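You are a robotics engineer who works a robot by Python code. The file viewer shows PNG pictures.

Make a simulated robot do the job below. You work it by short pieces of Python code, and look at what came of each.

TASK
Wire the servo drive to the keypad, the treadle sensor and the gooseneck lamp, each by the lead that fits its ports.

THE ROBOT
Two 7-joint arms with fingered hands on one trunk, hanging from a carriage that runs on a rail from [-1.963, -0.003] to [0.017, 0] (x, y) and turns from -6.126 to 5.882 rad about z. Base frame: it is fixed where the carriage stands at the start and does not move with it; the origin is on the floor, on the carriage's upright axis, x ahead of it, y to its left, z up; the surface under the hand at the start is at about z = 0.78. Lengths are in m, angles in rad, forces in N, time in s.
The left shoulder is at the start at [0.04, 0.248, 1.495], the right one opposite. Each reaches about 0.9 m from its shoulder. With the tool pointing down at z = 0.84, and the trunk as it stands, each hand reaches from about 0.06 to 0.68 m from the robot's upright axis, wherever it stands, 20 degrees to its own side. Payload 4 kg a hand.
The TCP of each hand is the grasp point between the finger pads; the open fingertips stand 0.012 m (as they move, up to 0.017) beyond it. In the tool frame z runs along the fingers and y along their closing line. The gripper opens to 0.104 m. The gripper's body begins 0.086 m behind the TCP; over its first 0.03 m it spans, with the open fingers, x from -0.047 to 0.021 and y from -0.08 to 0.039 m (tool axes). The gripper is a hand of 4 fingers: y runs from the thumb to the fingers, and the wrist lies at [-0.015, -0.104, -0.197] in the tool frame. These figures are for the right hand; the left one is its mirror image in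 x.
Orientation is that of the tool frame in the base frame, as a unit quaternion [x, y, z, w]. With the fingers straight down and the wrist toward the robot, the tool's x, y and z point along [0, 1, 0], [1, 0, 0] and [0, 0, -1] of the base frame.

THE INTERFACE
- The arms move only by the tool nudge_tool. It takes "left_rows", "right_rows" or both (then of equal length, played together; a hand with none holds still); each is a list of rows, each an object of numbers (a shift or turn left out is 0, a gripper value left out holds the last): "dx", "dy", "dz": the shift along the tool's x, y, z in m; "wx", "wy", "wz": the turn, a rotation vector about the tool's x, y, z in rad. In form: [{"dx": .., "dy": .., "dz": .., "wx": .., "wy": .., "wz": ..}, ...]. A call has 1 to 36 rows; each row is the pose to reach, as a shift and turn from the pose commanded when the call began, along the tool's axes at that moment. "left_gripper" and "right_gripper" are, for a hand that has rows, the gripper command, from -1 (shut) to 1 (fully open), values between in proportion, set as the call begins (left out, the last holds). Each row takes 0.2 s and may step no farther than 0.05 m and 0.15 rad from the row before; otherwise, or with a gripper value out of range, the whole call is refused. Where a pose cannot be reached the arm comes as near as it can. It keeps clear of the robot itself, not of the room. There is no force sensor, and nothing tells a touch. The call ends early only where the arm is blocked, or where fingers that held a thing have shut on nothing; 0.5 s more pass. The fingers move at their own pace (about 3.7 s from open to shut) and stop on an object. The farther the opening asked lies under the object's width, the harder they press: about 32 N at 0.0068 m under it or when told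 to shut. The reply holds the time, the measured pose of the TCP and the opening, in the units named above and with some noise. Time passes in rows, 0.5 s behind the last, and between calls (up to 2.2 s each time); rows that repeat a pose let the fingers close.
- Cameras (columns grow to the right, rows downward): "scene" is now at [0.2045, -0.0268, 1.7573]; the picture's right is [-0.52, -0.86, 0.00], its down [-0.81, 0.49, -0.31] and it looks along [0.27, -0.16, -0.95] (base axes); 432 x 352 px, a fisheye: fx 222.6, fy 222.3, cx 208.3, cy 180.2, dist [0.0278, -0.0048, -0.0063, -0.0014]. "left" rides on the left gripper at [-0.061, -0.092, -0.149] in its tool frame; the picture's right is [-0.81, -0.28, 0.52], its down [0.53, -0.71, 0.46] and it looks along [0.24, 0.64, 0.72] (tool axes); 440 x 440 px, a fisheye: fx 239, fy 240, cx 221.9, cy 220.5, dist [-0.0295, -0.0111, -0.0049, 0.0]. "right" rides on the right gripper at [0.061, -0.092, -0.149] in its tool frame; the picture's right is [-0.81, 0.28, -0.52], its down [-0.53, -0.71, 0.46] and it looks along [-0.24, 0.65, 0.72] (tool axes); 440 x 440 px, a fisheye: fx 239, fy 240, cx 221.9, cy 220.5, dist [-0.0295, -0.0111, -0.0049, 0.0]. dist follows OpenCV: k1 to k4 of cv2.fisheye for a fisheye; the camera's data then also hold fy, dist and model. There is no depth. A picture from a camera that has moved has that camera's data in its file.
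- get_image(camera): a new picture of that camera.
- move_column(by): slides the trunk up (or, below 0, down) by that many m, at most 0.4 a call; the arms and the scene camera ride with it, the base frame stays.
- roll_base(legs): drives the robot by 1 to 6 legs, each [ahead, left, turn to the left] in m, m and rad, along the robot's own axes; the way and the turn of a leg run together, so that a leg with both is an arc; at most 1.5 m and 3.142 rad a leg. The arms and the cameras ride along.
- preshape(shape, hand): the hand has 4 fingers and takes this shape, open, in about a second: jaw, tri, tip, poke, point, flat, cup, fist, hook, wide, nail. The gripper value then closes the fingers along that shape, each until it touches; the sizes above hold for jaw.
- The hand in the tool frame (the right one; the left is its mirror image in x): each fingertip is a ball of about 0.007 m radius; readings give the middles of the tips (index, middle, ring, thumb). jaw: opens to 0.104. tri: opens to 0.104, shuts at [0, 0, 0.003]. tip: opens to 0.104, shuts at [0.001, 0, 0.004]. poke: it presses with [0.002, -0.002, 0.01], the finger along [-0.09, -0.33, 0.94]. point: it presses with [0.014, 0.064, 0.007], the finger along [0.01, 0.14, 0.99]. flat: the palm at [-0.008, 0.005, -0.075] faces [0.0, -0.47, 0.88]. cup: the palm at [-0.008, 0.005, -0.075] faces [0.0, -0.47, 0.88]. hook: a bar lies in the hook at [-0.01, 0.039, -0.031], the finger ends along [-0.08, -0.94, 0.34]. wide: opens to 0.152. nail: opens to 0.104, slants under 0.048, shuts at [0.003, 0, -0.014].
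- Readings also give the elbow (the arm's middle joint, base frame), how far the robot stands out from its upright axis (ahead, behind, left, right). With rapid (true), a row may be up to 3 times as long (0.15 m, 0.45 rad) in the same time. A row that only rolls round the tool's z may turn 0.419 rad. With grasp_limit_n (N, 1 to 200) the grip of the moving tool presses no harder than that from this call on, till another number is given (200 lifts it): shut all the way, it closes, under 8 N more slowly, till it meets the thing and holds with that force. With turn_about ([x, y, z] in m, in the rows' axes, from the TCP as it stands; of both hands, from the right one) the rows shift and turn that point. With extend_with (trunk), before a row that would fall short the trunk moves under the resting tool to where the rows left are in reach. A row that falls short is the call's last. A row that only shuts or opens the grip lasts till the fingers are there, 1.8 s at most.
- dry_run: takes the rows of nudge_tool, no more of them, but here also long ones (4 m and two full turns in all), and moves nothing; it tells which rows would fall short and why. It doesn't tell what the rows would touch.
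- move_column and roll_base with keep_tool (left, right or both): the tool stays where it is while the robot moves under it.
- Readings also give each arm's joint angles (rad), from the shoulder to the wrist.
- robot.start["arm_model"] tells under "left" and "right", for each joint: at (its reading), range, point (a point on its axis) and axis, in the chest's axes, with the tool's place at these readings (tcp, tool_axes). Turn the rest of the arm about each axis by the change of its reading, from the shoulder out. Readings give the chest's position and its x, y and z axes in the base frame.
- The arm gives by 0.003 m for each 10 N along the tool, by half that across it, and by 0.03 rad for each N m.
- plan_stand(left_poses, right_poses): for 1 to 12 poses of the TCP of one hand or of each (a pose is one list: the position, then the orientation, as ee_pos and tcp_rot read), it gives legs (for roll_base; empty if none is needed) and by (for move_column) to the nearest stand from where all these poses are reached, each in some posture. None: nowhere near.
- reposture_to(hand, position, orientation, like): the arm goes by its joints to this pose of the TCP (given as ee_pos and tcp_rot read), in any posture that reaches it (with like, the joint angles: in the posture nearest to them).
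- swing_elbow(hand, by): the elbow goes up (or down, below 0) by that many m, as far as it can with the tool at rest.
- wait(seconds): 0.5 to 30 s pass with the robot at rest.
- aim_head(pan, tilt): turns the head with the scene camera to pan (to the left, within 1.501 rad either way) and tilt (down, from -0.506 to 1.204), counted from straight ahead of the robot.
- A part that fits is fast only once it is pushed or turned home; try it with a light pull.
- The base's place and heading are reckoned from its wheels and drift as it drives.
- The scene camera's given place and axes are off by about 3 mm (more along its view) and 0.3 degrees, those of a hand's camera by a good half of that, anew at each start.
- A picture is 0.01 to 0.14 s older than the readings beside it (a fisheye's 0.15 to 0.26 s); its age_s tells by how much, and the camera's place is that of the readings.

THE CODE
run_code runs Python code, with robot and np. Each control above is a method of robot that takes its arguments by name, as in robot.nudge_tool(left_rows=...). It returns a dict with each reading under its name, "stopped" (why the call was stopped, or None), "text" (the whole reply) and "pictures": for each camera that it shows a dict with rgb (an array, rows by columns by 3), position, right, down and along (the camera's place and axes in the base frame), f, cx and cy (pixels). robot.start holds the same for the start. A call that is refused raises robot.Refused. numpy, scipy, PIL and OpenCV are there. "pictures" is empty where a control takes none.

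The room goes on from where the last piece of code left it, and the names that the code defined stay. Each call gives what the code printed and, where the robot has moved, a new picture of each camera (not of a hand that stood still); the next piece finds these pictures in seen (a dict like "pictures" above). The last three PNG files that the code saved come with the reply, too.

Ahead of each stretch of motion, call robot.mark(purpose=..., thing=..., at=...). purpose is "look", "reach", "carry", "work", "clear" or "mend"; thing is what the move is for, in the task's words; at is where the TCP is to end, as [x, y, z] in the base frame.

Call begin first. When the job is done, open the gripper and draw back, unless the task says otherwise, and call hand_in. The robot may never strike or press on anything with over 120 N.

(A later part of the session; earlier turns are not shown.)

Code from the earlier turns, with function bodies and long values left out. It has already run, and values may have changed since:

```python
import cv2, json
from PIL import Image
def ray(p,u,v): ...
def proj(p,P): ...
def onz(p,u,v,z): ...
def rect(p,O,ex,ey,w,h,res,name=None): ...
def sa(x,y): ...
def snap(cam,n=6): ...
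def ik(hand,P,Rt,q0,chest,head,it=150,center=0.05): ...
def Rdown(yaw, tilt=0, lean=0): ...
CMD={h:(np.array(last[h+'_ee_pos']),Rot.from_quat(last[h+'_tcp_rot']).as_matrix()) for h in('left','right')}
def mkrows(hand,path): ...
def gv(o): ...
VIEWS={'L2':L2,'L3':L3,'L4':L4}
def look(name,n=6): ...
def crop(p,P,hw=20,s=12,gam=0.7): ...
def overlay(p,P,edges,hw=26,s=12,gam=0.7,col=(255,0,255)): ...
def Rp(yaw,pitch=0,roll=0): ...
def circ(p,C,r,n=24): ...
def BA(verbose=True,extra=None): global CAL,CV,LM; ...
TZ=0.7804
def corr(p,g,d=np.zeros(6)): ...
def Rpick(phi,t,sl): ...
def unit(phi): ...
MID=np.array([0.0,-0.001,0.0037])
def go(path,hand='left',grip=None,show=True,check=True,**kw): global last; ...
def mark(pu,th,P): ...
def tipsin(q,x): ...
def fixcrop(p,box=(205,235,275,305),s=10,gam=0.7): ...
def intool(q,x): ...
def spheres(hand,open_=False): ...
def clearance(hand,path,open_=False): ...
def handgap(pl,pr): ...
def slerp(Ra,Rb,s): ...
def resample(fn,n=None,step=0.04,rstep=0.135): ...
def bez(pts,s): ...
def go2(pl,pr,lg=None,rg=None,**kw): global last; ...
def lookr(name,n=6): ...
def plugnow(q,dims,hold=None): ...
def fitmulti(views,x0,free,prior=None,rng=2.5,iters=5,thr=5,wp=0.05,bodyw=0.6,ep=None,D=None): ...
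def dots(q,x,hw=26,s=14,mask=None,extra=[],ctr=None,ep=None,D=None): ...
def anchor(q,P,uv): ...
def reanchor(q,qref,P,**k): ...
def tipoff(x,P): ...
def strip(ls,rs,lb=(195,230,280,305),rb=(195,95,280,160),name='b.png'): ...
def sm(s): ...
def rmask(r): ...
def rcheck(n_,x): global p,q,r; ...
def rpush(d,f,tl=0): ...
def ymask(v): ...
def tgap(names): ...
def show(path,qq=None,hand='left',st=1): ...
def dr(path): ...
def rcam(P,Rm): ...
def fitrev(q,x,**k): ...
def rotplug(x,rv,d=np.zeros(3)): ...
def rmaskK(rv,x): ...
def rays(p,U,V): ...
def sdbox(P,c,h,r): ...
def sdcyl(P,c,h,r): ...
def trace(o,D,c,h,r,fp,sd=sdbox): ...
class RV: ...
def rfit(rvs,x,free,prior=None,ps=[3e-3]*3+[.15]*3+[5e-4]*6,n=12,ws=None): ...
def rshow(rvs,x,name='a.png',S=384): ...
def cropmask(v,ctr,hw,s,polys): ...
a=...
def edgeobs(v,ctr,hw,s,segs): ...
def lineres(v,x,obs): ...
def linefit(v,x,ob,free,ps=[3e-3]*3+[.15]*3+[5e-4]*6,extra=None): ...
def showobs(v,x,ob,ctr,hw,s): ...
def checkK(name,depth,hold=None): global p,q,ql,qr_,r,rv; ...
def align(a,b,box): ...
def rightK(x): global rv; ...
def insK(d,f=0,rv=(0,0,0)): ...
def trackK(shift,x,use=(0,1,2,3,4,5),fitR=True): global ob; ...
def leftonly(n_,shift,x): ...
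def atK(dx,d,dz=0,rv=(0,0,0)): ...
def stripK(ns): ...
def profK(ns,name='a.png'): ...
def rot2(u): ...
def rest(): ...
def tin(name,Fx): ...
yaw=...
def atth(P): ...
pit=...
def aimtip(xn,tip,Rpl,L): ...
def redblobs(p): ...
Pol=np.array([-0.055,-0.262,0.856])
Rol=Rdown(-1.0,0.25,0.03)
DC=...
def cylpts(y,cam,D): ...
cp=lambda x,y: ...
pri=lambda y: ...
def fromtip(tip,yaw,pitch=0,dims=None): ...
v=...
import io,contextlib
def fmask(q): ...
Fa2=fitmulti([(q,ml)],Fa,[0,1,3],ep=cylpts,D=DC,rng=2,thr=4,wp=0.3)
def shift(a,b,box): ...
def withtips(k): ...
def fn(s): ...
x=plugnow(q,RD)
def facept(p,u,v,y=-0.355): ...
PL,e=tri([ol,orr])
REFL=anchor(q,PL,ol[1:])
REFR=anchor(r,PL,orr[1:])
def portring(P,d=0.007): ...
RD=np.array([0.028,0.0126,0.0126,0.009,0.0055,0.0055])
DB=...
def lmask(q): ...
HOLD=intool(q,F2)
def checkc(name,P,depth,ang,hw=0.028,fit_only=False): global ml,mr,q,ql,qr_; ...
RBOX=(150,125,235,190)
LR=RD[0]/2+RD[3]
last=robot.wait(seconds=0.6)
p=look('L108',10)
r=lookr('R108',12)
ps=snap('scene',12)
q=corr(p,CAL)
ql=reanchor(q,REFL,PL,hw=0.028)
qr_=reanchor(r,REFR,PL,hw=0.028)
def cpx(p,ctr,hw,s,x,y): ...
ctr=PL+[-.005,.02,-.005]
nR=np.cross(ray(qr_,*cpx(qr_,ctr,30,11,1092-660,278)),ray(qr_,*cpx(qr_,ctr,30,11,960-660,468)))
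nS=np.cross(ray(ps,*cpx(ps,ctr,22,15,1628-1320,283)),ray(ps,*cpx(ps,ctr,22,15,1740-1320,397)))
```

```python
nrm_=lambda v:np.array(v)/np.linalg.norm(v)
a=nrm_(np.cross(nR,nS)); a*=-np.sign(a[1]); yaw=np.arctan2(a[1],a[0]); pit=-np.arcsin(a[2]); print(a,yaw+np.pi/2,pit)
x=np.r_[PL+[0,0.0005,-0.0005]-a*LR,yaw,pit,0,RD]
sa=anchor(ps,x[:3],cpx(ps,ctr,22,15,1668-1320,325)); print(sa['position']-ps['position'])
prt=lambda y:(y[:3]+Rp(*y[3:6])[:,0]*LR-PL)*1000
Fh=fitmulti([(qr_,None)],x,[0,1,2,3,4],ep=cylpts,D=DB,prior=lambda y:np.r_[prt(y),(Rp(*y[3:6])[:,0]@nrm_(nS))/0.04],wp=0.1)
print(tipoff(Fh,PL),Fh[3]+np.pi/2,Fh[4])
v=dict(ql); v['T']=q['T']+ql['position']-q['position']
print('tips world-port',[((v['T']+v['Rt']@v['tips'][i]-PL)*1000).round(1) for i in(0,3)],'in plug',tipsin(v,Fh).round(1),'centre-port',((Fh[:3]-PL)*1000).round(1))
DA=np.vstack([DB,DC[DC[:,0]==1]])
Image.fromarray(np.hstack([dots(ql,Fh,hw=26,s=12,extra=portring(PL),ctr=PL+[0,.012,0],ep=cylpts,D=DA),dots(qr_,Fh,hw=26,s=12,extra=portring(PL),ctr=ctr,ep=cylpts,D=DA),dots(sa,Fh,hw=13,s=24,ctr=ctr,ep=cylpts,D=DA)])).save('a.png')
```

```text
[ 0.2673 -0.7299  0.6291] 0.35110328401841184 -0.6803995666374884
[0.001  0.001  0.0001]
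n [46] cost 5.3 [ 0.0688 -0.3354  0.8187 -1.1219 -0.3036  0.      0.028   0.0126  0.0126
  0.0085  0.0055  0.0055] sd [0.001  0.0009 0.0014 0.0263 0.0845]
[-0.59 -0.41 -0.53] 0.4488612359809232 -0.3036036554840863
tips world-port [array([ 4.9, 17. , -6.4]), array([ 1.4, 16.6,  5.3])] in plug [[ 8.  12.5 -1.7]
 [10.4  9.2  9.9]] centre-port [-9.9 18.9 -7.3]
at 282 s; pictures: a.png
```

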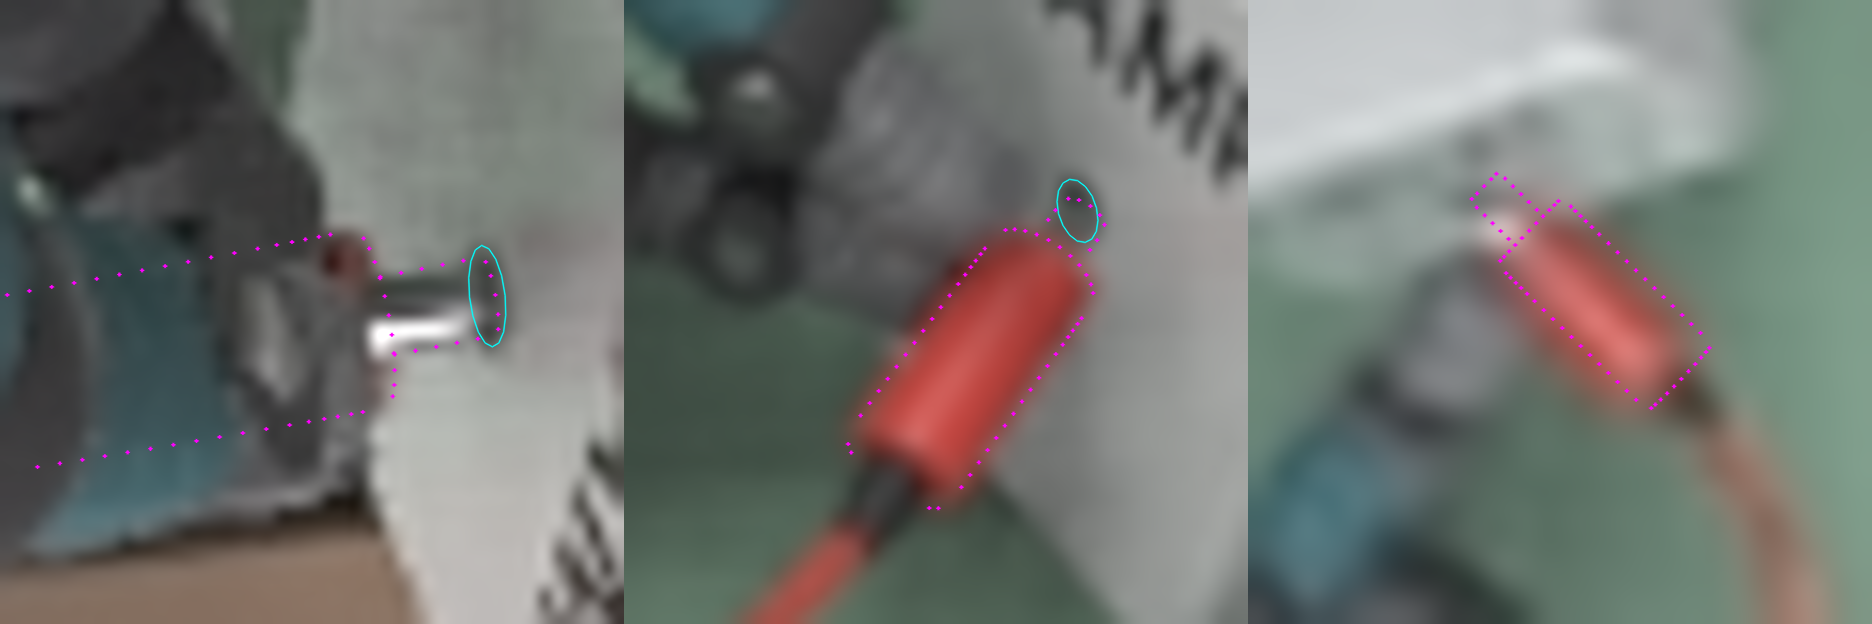

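```python
mark('mend','red lead plug for the gooseneck lamp',CMD['left'][0]+[0.002,0.002,0.001])
A0=CMD['left']
go([(A0[0]+np.array([0.002,0.002,0.001])*s,A0[1]) for s in(0.25,0.5,0.75,1)],'left',grip=gv(0.026))
p=look('L109',10); r=lookr('R109',12)
q=corr(p,CAL); ql=reanchor(q,REFL,PL,hw=0.028); qr_=reanchor(r,REFR,PL,hw=0.028)
v=dict(ql); v['T']=q['T']+ql['position']-q['position']
def tipov(view,v,ctr,hw=30,s=12,rr=0.007): return overlay(view,ctr,sum([circ(view,v['T']+v['Rt']@v['tips'][i],rr) for i in(0,3)],[]),hw,s,col=(255,255,0))
Image.fromarray(np.hstack([tipov(ql,v,PL+[0,.018,0],34),tipov(qr_,v,ctr,34)])).save('a.png')
strip(['L108','L109'],['R108','R109'],rb=RBOX)
```

```text
t 284.0 stopped None pos [ 0.0854 -0.3301  0.825 ] err mm [ 0.5 -0.3 -0.8] rot err [ 0.0071 -0.0014  0.0034] open 0.0258 
 q [-0.571, 0.241, -0.012, 2.227, 0.714, -1.124, 2.145] elbow [0.185, 0.1571, 0.9744] chest [-0.1186, -0.0002, 1.2561] tips [-0.0009, 0.0209, 0.0051] [0.0, -0.0204, 0.0029]
L109 cam in tool [-0.0618 -0.0923 -0.1489]
label match 0.929
label match 0.939
at 284 s; pictures: scene, left, a.png, b.png
```

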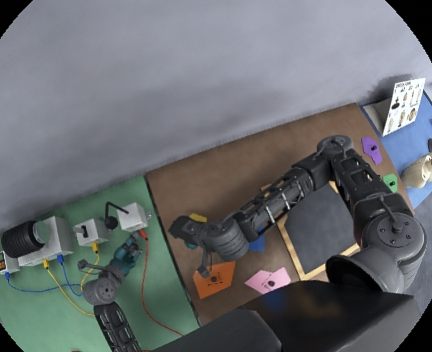

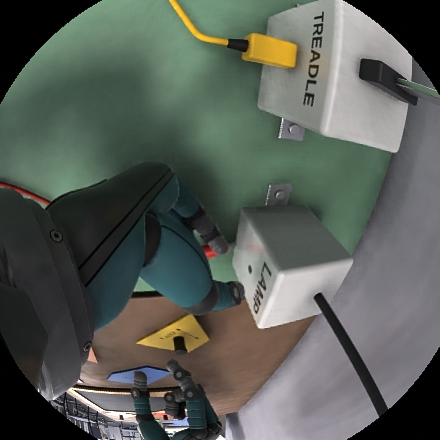

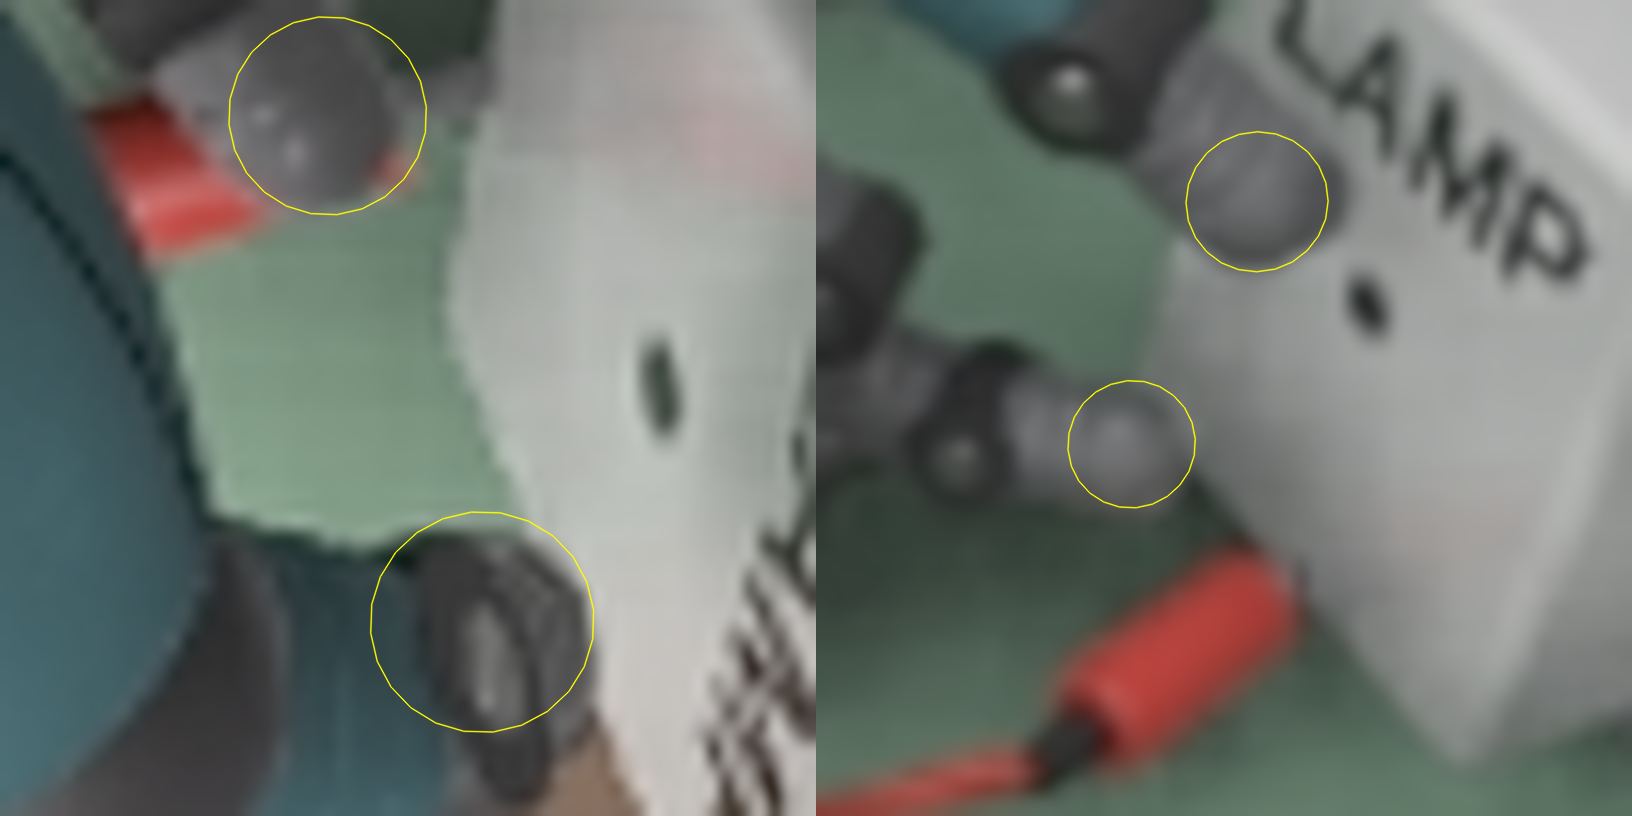

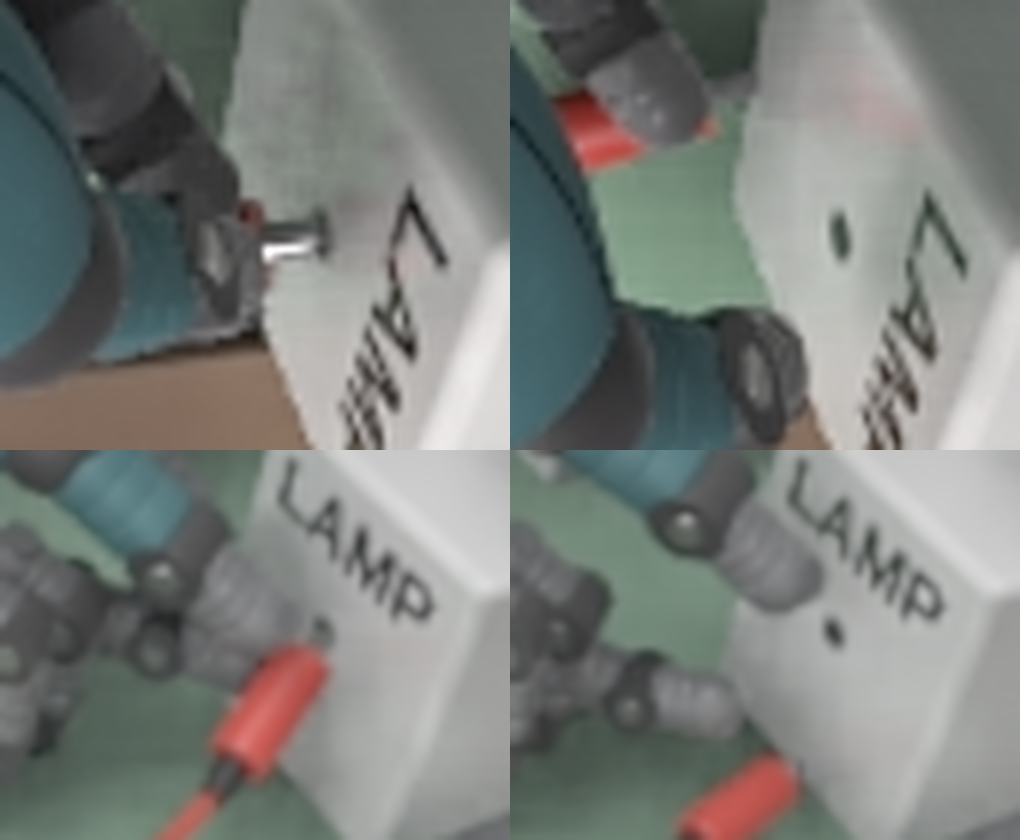

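```python
ps=snap('scene',16); S109=ps
T_,Rt=v['T'],v['Rt']
def grid(view,y0,res=0.00015):
    O=T_+Rt@np.array([-0.04,y0,-0.12]); im=rect(view,O,Rt[:,0],Rt[:,2],0.11,0.145,res).copy()
    im=(np.clip(im/255,0,1)**0.6*255).astype(np.uint8)
    px=lambda x,z:(int((x+0.04)/res),int((z+0.12)/res))
    for x_ in np.arange(-0.04,0.071,0.01):
        for z_ in np.arange(-0.12,0.021,0.01): cv2.circle(im,px(x_,z_),2 if abs(x_)>1e-6 and abs(z_)>1e-6 else 3,(255,255,0),-1)
    for t_,c_ in((0.72,(255,0,255)),(0.55,(0,255,255))):
        nn=np.array([np.sin(t_),np.cos(t_)]); p0=np.array([0,0.003])+0.0075*nn; p1=p0+0.1*np.array([np.cos(t_),-np.sin(t_)]); cv2.line(im,px(*p0),px(*p1),c_,1)
    return im
sa=dict(ps); sa['position']=ps['position']+[0.001,0.001,0]
print(Rt.T@nrm_(T_-sa['position']),Rt.T@nrm_(T_-qr_['position']))
Image.fromarray(np.hstack([grid(sa,-0.02),grid(sa,0.02)])).save('a.png')
ex=sum([circ(qr_,T_+Rt@s[:3],s[3]) for s in spheres('left')[2:9]],[])+sum([circ(qr_,T_+Rt@t_,0.0065) for t_ in v['tips']],[])
Image.fromarray(np.hstack([crop(qr_,T_+Rt@[0.01,0.01,-0.04],45,10,0.55),overlay(qr_,T_+Rt@[0.01,0.01,-0.04],ex,45,10,col=(255,255,0))])).save('b.png')
```

```text
[-0.2157  0.9692  0.1192] [-0.6991  0.7114  0.0718]
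at 284 s; pictures: a.png, b.png
```

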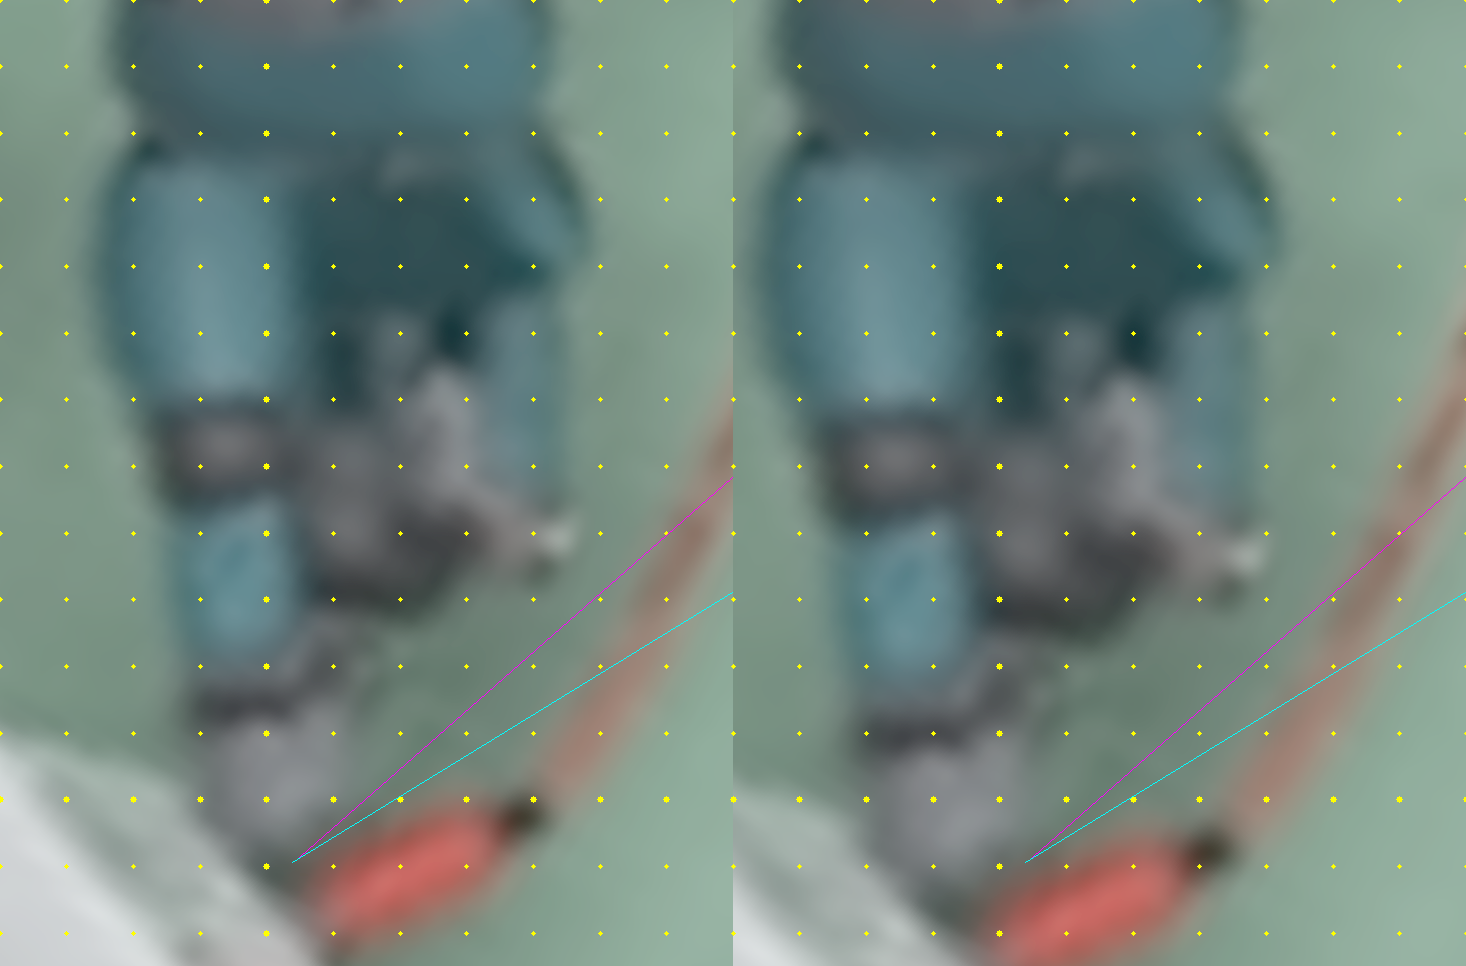

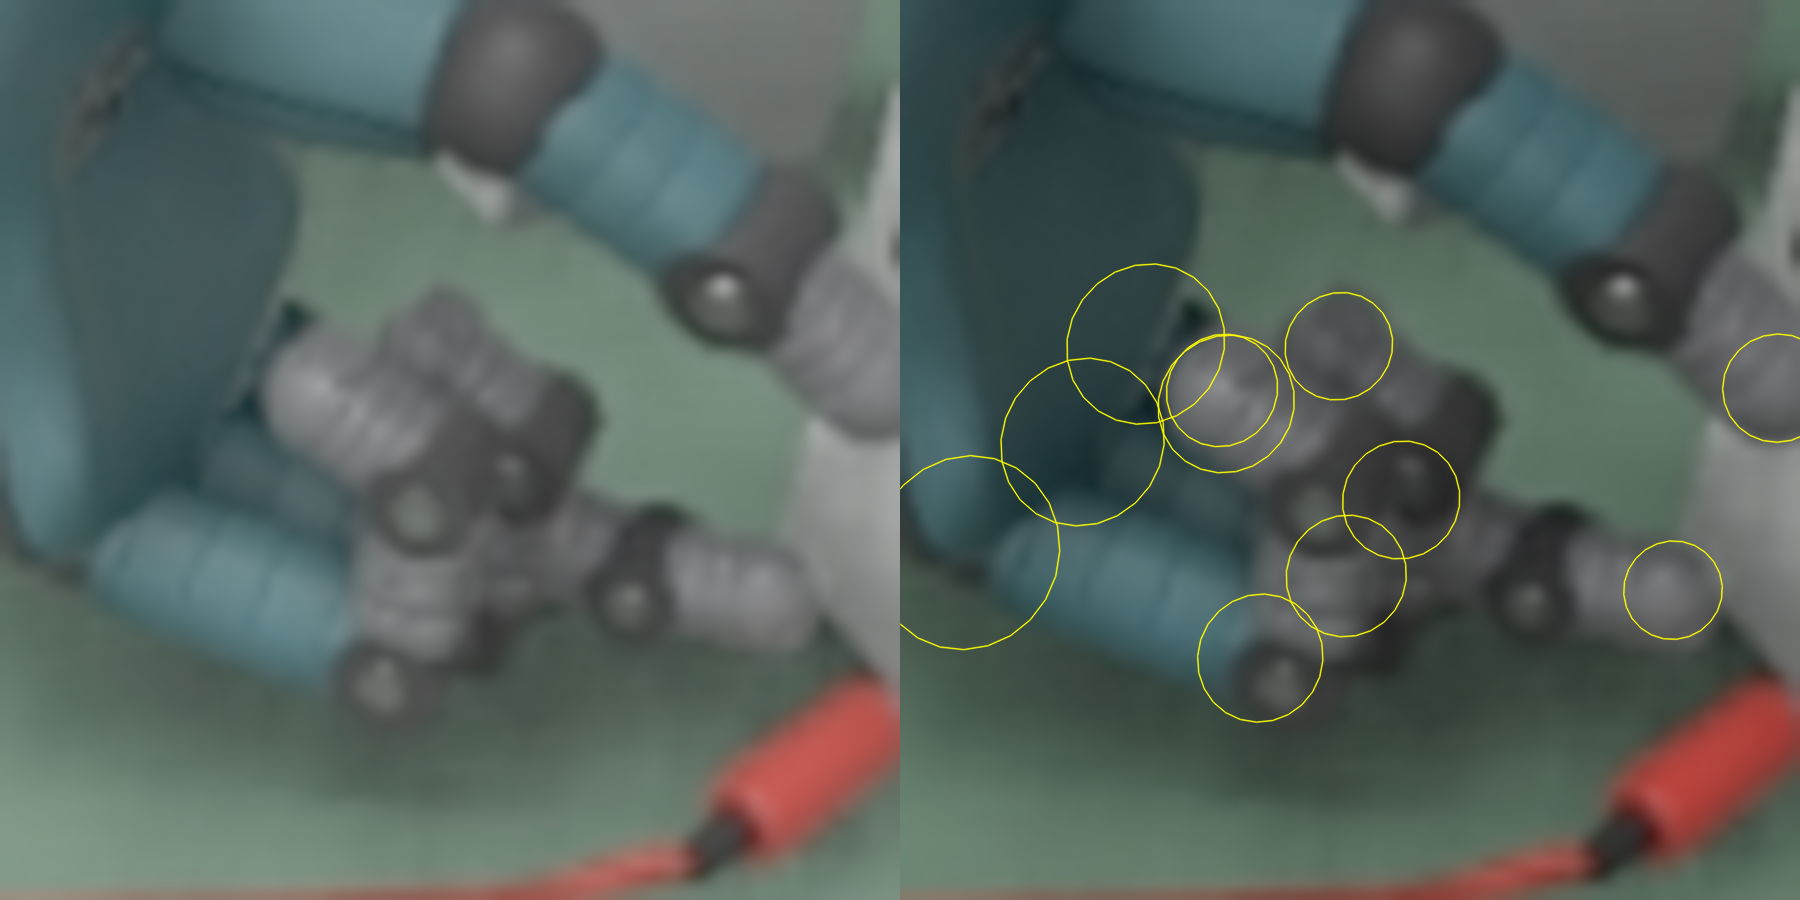

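```python
ims=[]
for k,t_ in(('L98',268.7),('L100',271.5),('L101',273.2),('L102',278.5),('L103',279.6),('L104',280.4)):
    vv=corr(VIEWS[k],CAL); x=plugnow(vv,RD,intool(corr(VIEWS['L98'],CAL),Fa2) if k in('L98','L100') else HOLD)
    hy=np.mean(vv['tips'][[0,3],1])+0.0005
    with contextlib.redirect_stdout(io.StringIO()):
        g=fitmulti([(vv,lmask(vv))],x,[0,1,2,3,4],ep=cylpts,D=DB,wp=0.3,rng=2,prior=lambda y:[(intool(vv,y)[0][1]-0.0)/0.00005,intool(vv,y)[1][1,0]/0.02])
    hp,hR=intool(vv,g); tl=np.arcsin(hR[2,0])
    print(k,t_,'beyond TCP along seat dir mm',round((hp@[np.sin(tl),0,np.cos(tl)])*1000,2),'tilt',round(tl,3),'px',proj(vv,g[:3]).round(2),vv['tips'][[0,3]].tolist())
    im=fixcrop(vv,(200,235,260,300),9,0.6).copy()
    for y_ in range(0,585,45): im[y_,::6]=(255,255,0)
    ims.append(im)
Image.fromarray(np.vstack([np.hstack(ims[:3]),np.hstack(ims[3:])])).save('b.png')
c=onz(qr_,*cpx(qr_,ctr,34,12,1180-816,660),TZ+0.0062)
Fl=fitmulti([(qr_,None)],np.r_[c,-1.25,0,0,RD],[0,1,3],ep=cylpts,D=DB,wp=0.05)
Image.fromarray(np.hstack([dots(ql,Fl,ep=cylpts,D=DA),dots(qr_,Fl,ep=cylpts,D=DA)])).save('a.png'); print(tipoff(Fl,PL))
```

```text
L98 268.7 beyond TCP along seat dir mm 5.42 tilt 0.712 px [228.89 267.9 ] [[-0.0013, 0.0115, 0.0039], [-0.0016, -0.011, 0.0031]]
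L100 271.5 beyond TCP along seat dir mm 5.9 tilt 0.716 px [228.68 268.24] [[-0.0009, 0.011, 0.0035], [-0.0018, -0.0112, 0.0017]]
L101 273.2 beyond TCP along seat dir mm 6.37 tilt 0.786 px [227.9  268.85] [[-0.0006, 0.0109, 0.0036], [-0.0009, -0.0117, 0.0027]]
L102 278.5 beyond TCP along seat dir mm 6.89 tilt 0.814 px [227.99 269.24] [[-0.0008, 0.0102, 0.0037], [0.0006, -0.0118, 0.0027]]
L103 279.6 beyond TCP along seat dir mm 6.98 tilt 0.862 px [228.   269.43] [[-0.0008, 0.0102, 0.0037], [0.0006, -0.0118, 0.0027]]
L104 280.4 beyond TCP along seat dir mm 6.89 tilt 0.826 px [227.75 269.3 ] [[-0.0008, 0.0102, 0.0037], [0.0006, -0.0118, 0.0027]]
n [49] cost 8.3 [ 0.0707 -0.3331  0.7866 -1.3019  0.      0.      0.028   0.0126  0.0126
  0.0085  0.0055  0.0055] sd [0.0002 0.0003 0.016 ]
[ -2.05  -0.46 -39.35]
at 284 s; pictures: b.png, a.png
```

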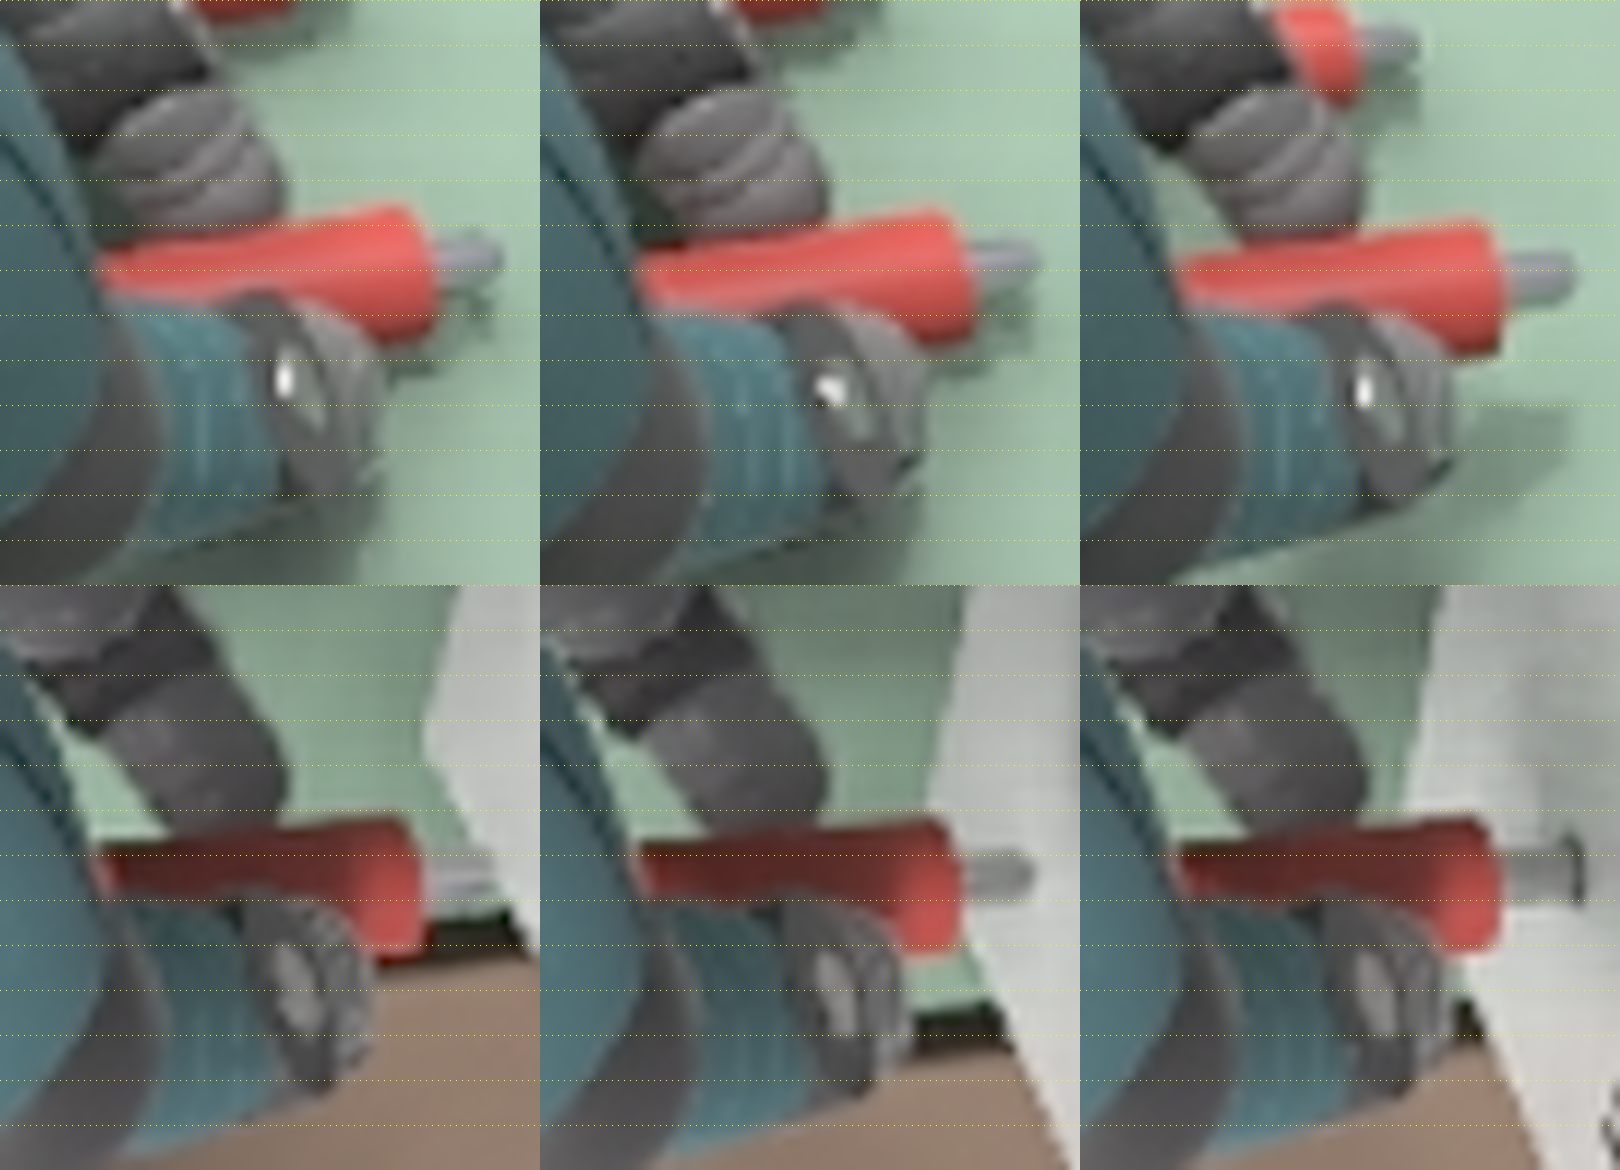

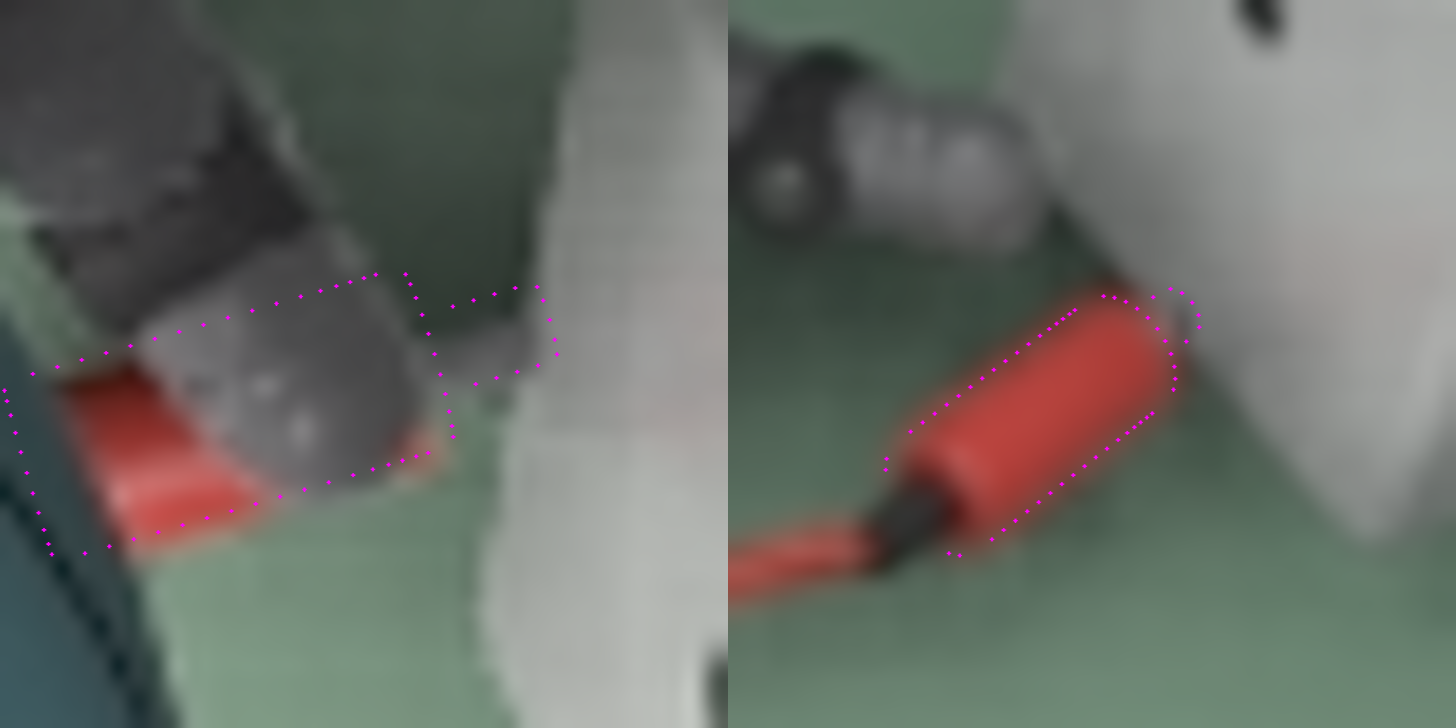

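```python
ca=np.array([0.0700,-0.3326,TZ+0.0062]); phi=-1.30; da=unit(phi)[0]
Ra=Rpick(phi,0.70,0.0); Pg=ca-0.0015*da+[0,0,0.0022]-Ra@MID; print(Pg)
Pp=Pg+[0,0,0.005]
P0,R0=CMD['left']
def fn(s): return (bez([P0,P0+[0.0,0.025,0.015],Pp+[-0.004,0.02,0.04],Pp],s),slerp(R0,Ra,sm(s/0.88)))
pl=resample(fn,step=0.015,rstep=0.125); n=len(pl)
print(n,clearance('left',pl[:-2]),clearance('left',pl[-1:])); show(pl,st=3)
print(robot.dry_run(left_rows=mkrows('left',pl))['text'][:300])
ch=np.array(last['chest position']); out=[]
for dx in(-0.04,-0.07,-0.1,-0.13,-0.16):
  for dy in(0,-0.04,-0.08,-0.12):
    for dz in(0,0.04,0.08):
      for yw in(-1.0,-0.7):
        W=(Pol+[dx,dy,dz],Rdown(yw,0.25,0.03)); g=handgap(pl,[W]*n)
        if g<0.025: continue
        qq,e,el,mg=ik('right',*W,last['right_joint angles'],ch,-1.405,it=60,center=0.01)
        if e<1e-3: out.append((round(np.linalg.norm([dx,dy,dz]),3),dx,dy,dz,yw,g,round(mg,2),el.round(2).tolist()))
for o in sorted(out)[:10]: print(o)
```

```text
[ 0.0699 -0.3286  0.7916]
13 {'lamp': 0.021, 'neck': 0.033, 'head': 0.035, 'table': 0.019, 'puzzle': 0.05} {'lamp': 0.011, 'table': 0.007, 'puzzle': 0.024}
[ 0.084 -0.321  0.831] [-0.61  0.22 -0.04  2.3   0.57 -1.14  2.18] el [0.18 0.17 0.98] wr [ 0.178 -0.186  0.982] 0.0
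[ 0.08  -0.314  0.834] [-0.62  0.1  -0.21  2.39 -0.02 -1.28  2.25] el [0.13 0.17 0.98] wr [ 0.11  -0.183  1.012] 0.0
[ 0.076 -0.312  0.832] [-0.59  0.   -0.43  2.34 -0.59 -1.38  2.3 ] el [0.1  0.16 0.97] wr [ 0.037 -0.19   1.015] 0.0
[ 0.072 -0.314  0.825] [-0.52 -0.05 -0.59  2.15 -1.04 -1.5   2.37] el [0.08 0.13 0.96] wr [-0.033 -0.202  0.988] 0.0
[ 0.07  -0.329  0.797] [-0.42 -0.08 -0.62  1.92 -1.21 -1.55  2.45] el [0.07 0.1  0.95] wr [-0.067 -0.223  0.938] 0.0
left hand would fall short: row 12, 13 (row 12: the arm would meet the other arm; short by 0.013 m and 0.105 rad; the last pose is in reach with the trunk moved by -0.15 m; with extend_with the robot looks for a place from which the rows are in reach)
left fingertips at the last pose, as now bent (b
(np.float64(0.081), -0.07, -0.04, 0, -1.0, 0.025, np.float64(0.1), [-0.58, -0.25, 1.09])
(np.float64(0.081), -0.07, -0.04, 0, -0.7, 0.034, np.float64(0.16), [-0.59, -0.26, 1.11])
(np.float64(0.089), -0.04, -0.08, 0, -0.7, 0.042, np.float64(0.29), [-0.56, -0.29, 1.11])
(np.float64(0.09), -0.07, -0.04, 0.04, -0.7, 0.035, np.float64(0.07), [-0.59, -0.27, 1.13])
(np.float64(0.098), -0.04, -0.08, 0.04, -1.0, 0.035, np.float64(0.15), [-0.55, -0.28, 1.09])
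(np.float64(0.098), -0.04, -0.08, 0.04, -0.7, 0.045, np.float64(0.21), [-0.56, -0.3, 1.12])
(np.float64(0.1), -0.1, 0, 0, -0.7, 0.025, np.float64(0.04), [-0.61, -0.23, 1.13])
(np.float64(0.106), -0.07, -0.08, 0, -1.0, 0.041, np.float64(0.18), [-0.58, -0.26, 1.1])
(np.float64(0.106), -0.07, -0.08, 0, -0.7, 0.061, np.float64(0.25), [-0.58, -0.27, 1.12])
(np.float64(0.108), -0.1, -0.04, 0, -1.0, 0.05, np.float64(0.06), [-0.61, -0.23, 1.11])
at 284 s; pictures: scene
```

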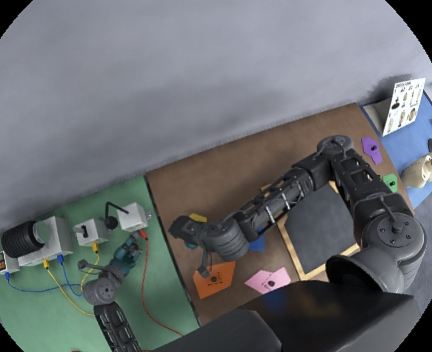

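```python
Paw=Pol+[-0.07,-0.08,0.008]; Raw=Rdown(-0.7,0.25,0.03)
pr=[(Pol+(Paw-Pol)*sm(k/10),slerp(Rol,Raw,sm(k/10))) for k in range(1,n+1)]
print(handgap(pl,pr))
mark('mend','red lead plug for the gooseneck lamp',Pg)
go2(pl,pr,lg=gv(0.021))
p=look('L110',10); q=corr(p,CAL); ml=lmask(q)
Fa=fitmulti([(q,ml)],np.r_[ca,phi,0,0,RD],[0,1,3],ep=cylpts,D=DB,rng=3,thr=4,wp=0.3)
print(tipsin(q,Fa).round(1))
Image.fromarray(np.hstack([crop(q,Fa[:3],36,11),dots(q,Fa,hw=36,s=11,mask=ml,ep=cylpts,D=DA,ctr=Fa[:3])])).save('a.png')
```

```text
0.061
t 287.1 None [] [-0.1187, -0.0002, 1.2564]
left [ 0.0711 -0.3294  0.7966] [ 1.2 -0.8 -0. ] [ 0.0044 -0.0018 -0.0043] 0.0214 [-0.274, 0.098, -0.763, 1.927, -1.04, -1.74, 2.534] [0.131, 0.066, 0.9334]
right [-0.1258 -0.3409  0.8656] [-0.8  1.1  1.6] [ 0.0025 -0.0017  0.0026] 0.0359 [0.972, 0.998, -1.628, 2.286, 0.667, -0.763, 0.885] [-0.5842, -0.2867, 1.1384]
L110 cam in tool [-0.0611 -0.0905 -0.1497]
n [27] cost 4.1 [ 0.0675 -0.3313  0.7866 -1.2972  0.      0.      0.028   0.0126  0.0126
  0.0085  0.0055  0.0055] sd [0.0001 0.0001 0.0179]
[[  2.2  23.5   7.4]
 [  0.9 -14.    8. ]]
at 287 s; pictures: scene, right, left, a.png
```

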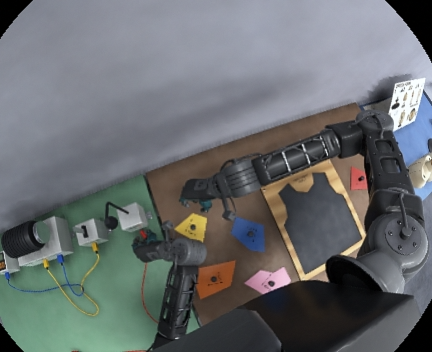

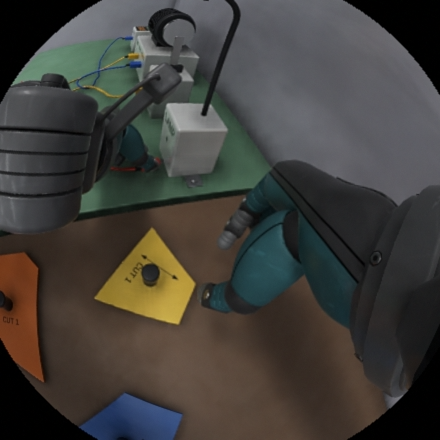

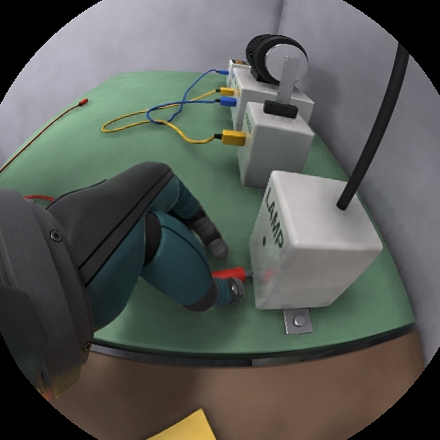

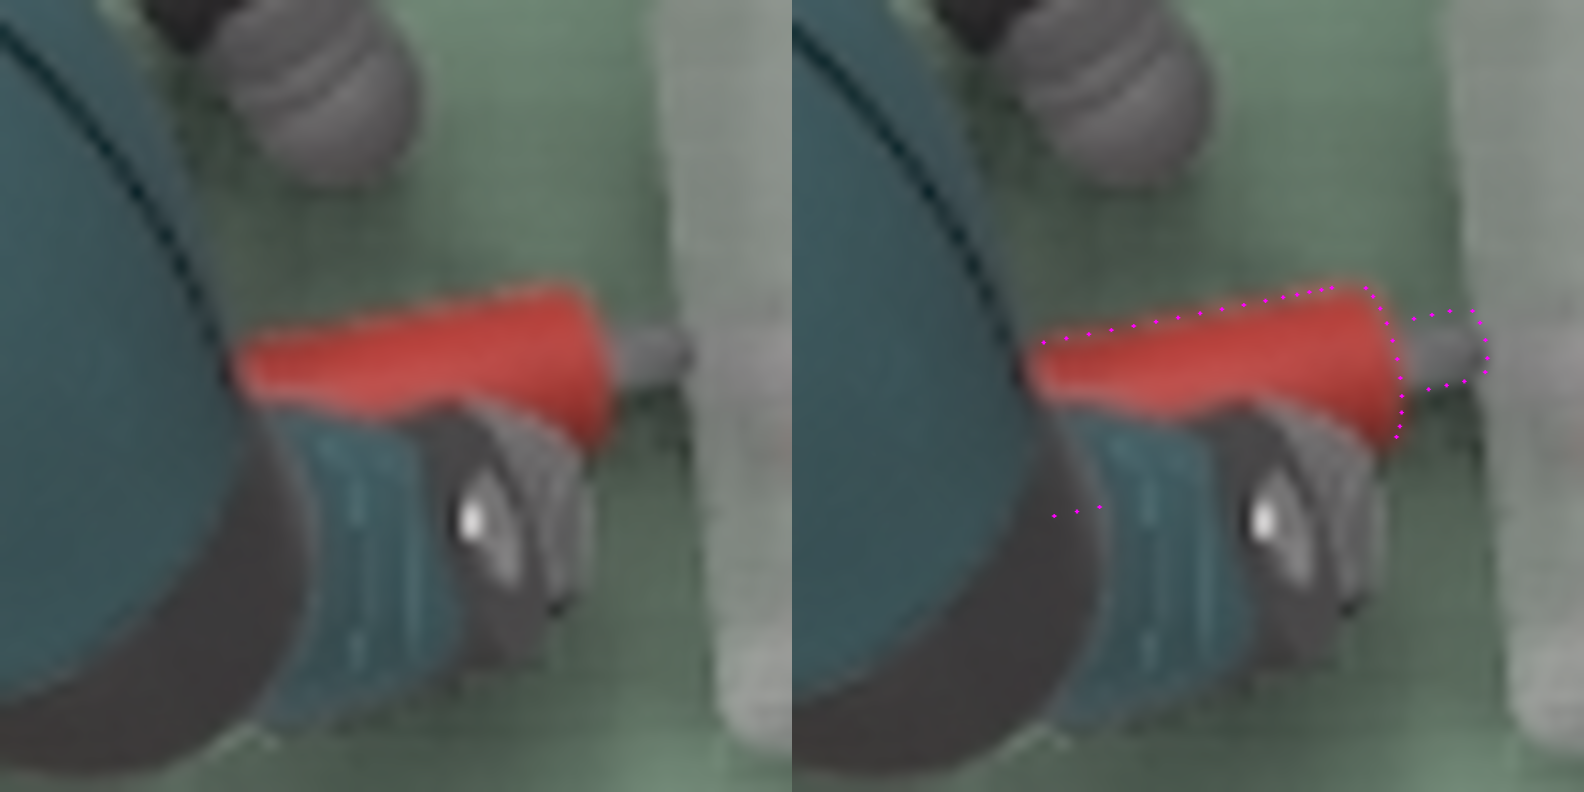

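```python
P0=CMD['left'][0]; Pg=P0+Rp(phi)@np.array([-0.003,-0.0045,-0.0066])
mark('mend','red lead plug for the gooseneck lamp',Pg)
go([(P0+(Pg-P0)*[0.8,0.8,0.45],Ra),(Pg,Ra)],'left')
p=look('L111',8); q=corr(p,CAL); ml=lmask(q)
Fa=fitmulti([(q,ml)],Fa,[0,1,3],ep=cylpts,D=DB,rng=3,thr=4,wp=0.3)
print(tipsin(q,Fa).round(1))
Image.fromarray(np.hstack([fixcrop(VIEWS[k],(195,230,265,305),8) for k in('L97','L111')])).save('b.png')
```

```text
t 287.9 stopped None pos [ 0.0673 -0.3262  0.7912] err mm [2.5 0.7 1.2] rot err [ 0.0003  0.0014 -0.0024] open 0.0219 
 q [-0.278, 0.089, -0.77, 1.909, -1.047, -1.735, 2.552] elbow [0.1302, 0.0699, 0.9364] chest [-0.1185, -0.0002, 1.2565] tips [-0.0002, 0.0186, 0.0044] [0.0002, -0.0189, 0.0032]
L111 cam in tool [-0.0622 -0.0929 -0.1495]
n [41] cost 12.5 [ 0.0679 -0.3314  0.7866 -1.3034  0.      0.      0.028   0.0126  0.0126
  0.0085  0.0055  0.0055] sd [0.0001 0.0001 0.0133]
[[ -1.6  18.7   2.4]
 [ -2.6 -18.8   3.1]]
at 288 s; pictures: scene, left, b.png
```

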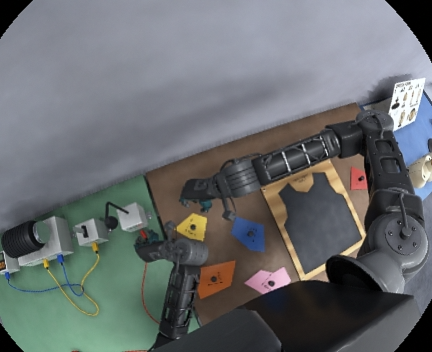

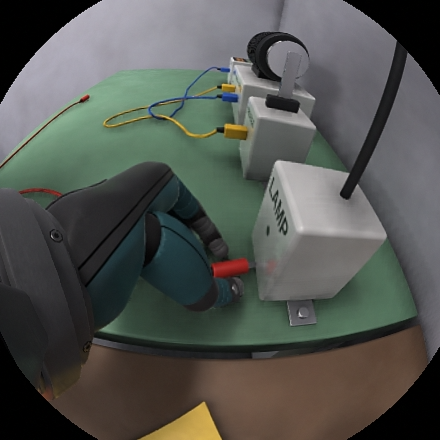

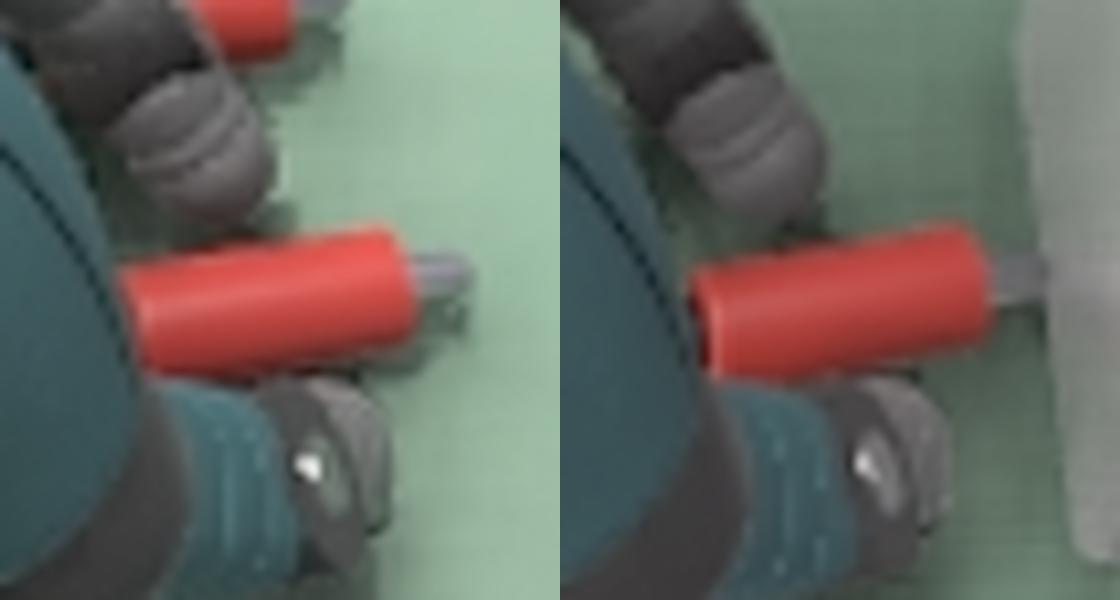

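```python
Pg2=Pg+[0,0,-0.001]
go([(Pg2,Ra)],'left',grip=-1,grasp_limit_n=7)
go([(Pg2,Ra)],'left')  if last['left_opening']>0.0125 else None
p=look('L112',10); q=corr(p,CAL); ml=lmask(q)
Fa2=fitmulti([(q,ml)],Fa,[0,1,3],ep=cylpts,D=DB,rng=2,thr=4,wp=0.3)
print(tipsin(q,Fa2).round(1))
Image.fromarray(np.hstack([fixcrop(VIEWS[k],(195,230,265,305),8) for k in('L98','L111','L112')])).save('b.png')
```

```text
t 289.2 stopped None pos [ 0.0663 -0.3276  0.7912] err mm [ 1.5 -0.7  2.2] rot err [-0.0006  0.0021 -0.0044] open 0.0061 
 q [-0.276, 0.087, -0.77, 1.908, -1.045, -1.733, 2.553] elbow [0.125, 0.0698, 0.9357] chest [-0.1186, -0.0002, 1.2564] tips [-0.0019, 0.0098, 0.0041] [-0.0021, -0.0121, 0.0031]
L112 cam in tool [-0.0617 -0.0918 -0.1482]
n [28] cost 3.6 [ 0.0658 -0.3313  0.7866 -1.3484  0.      0.      0.028   0.0126  0.0126
  0.0085  0.0055  0.0055] sd [0.0001 0.0001 0.0157]
[[  0.9  11.3   2.6]
 [  1.4 -10.6   3.6]]
at 289 s; pictures: scene, left, b.png
```

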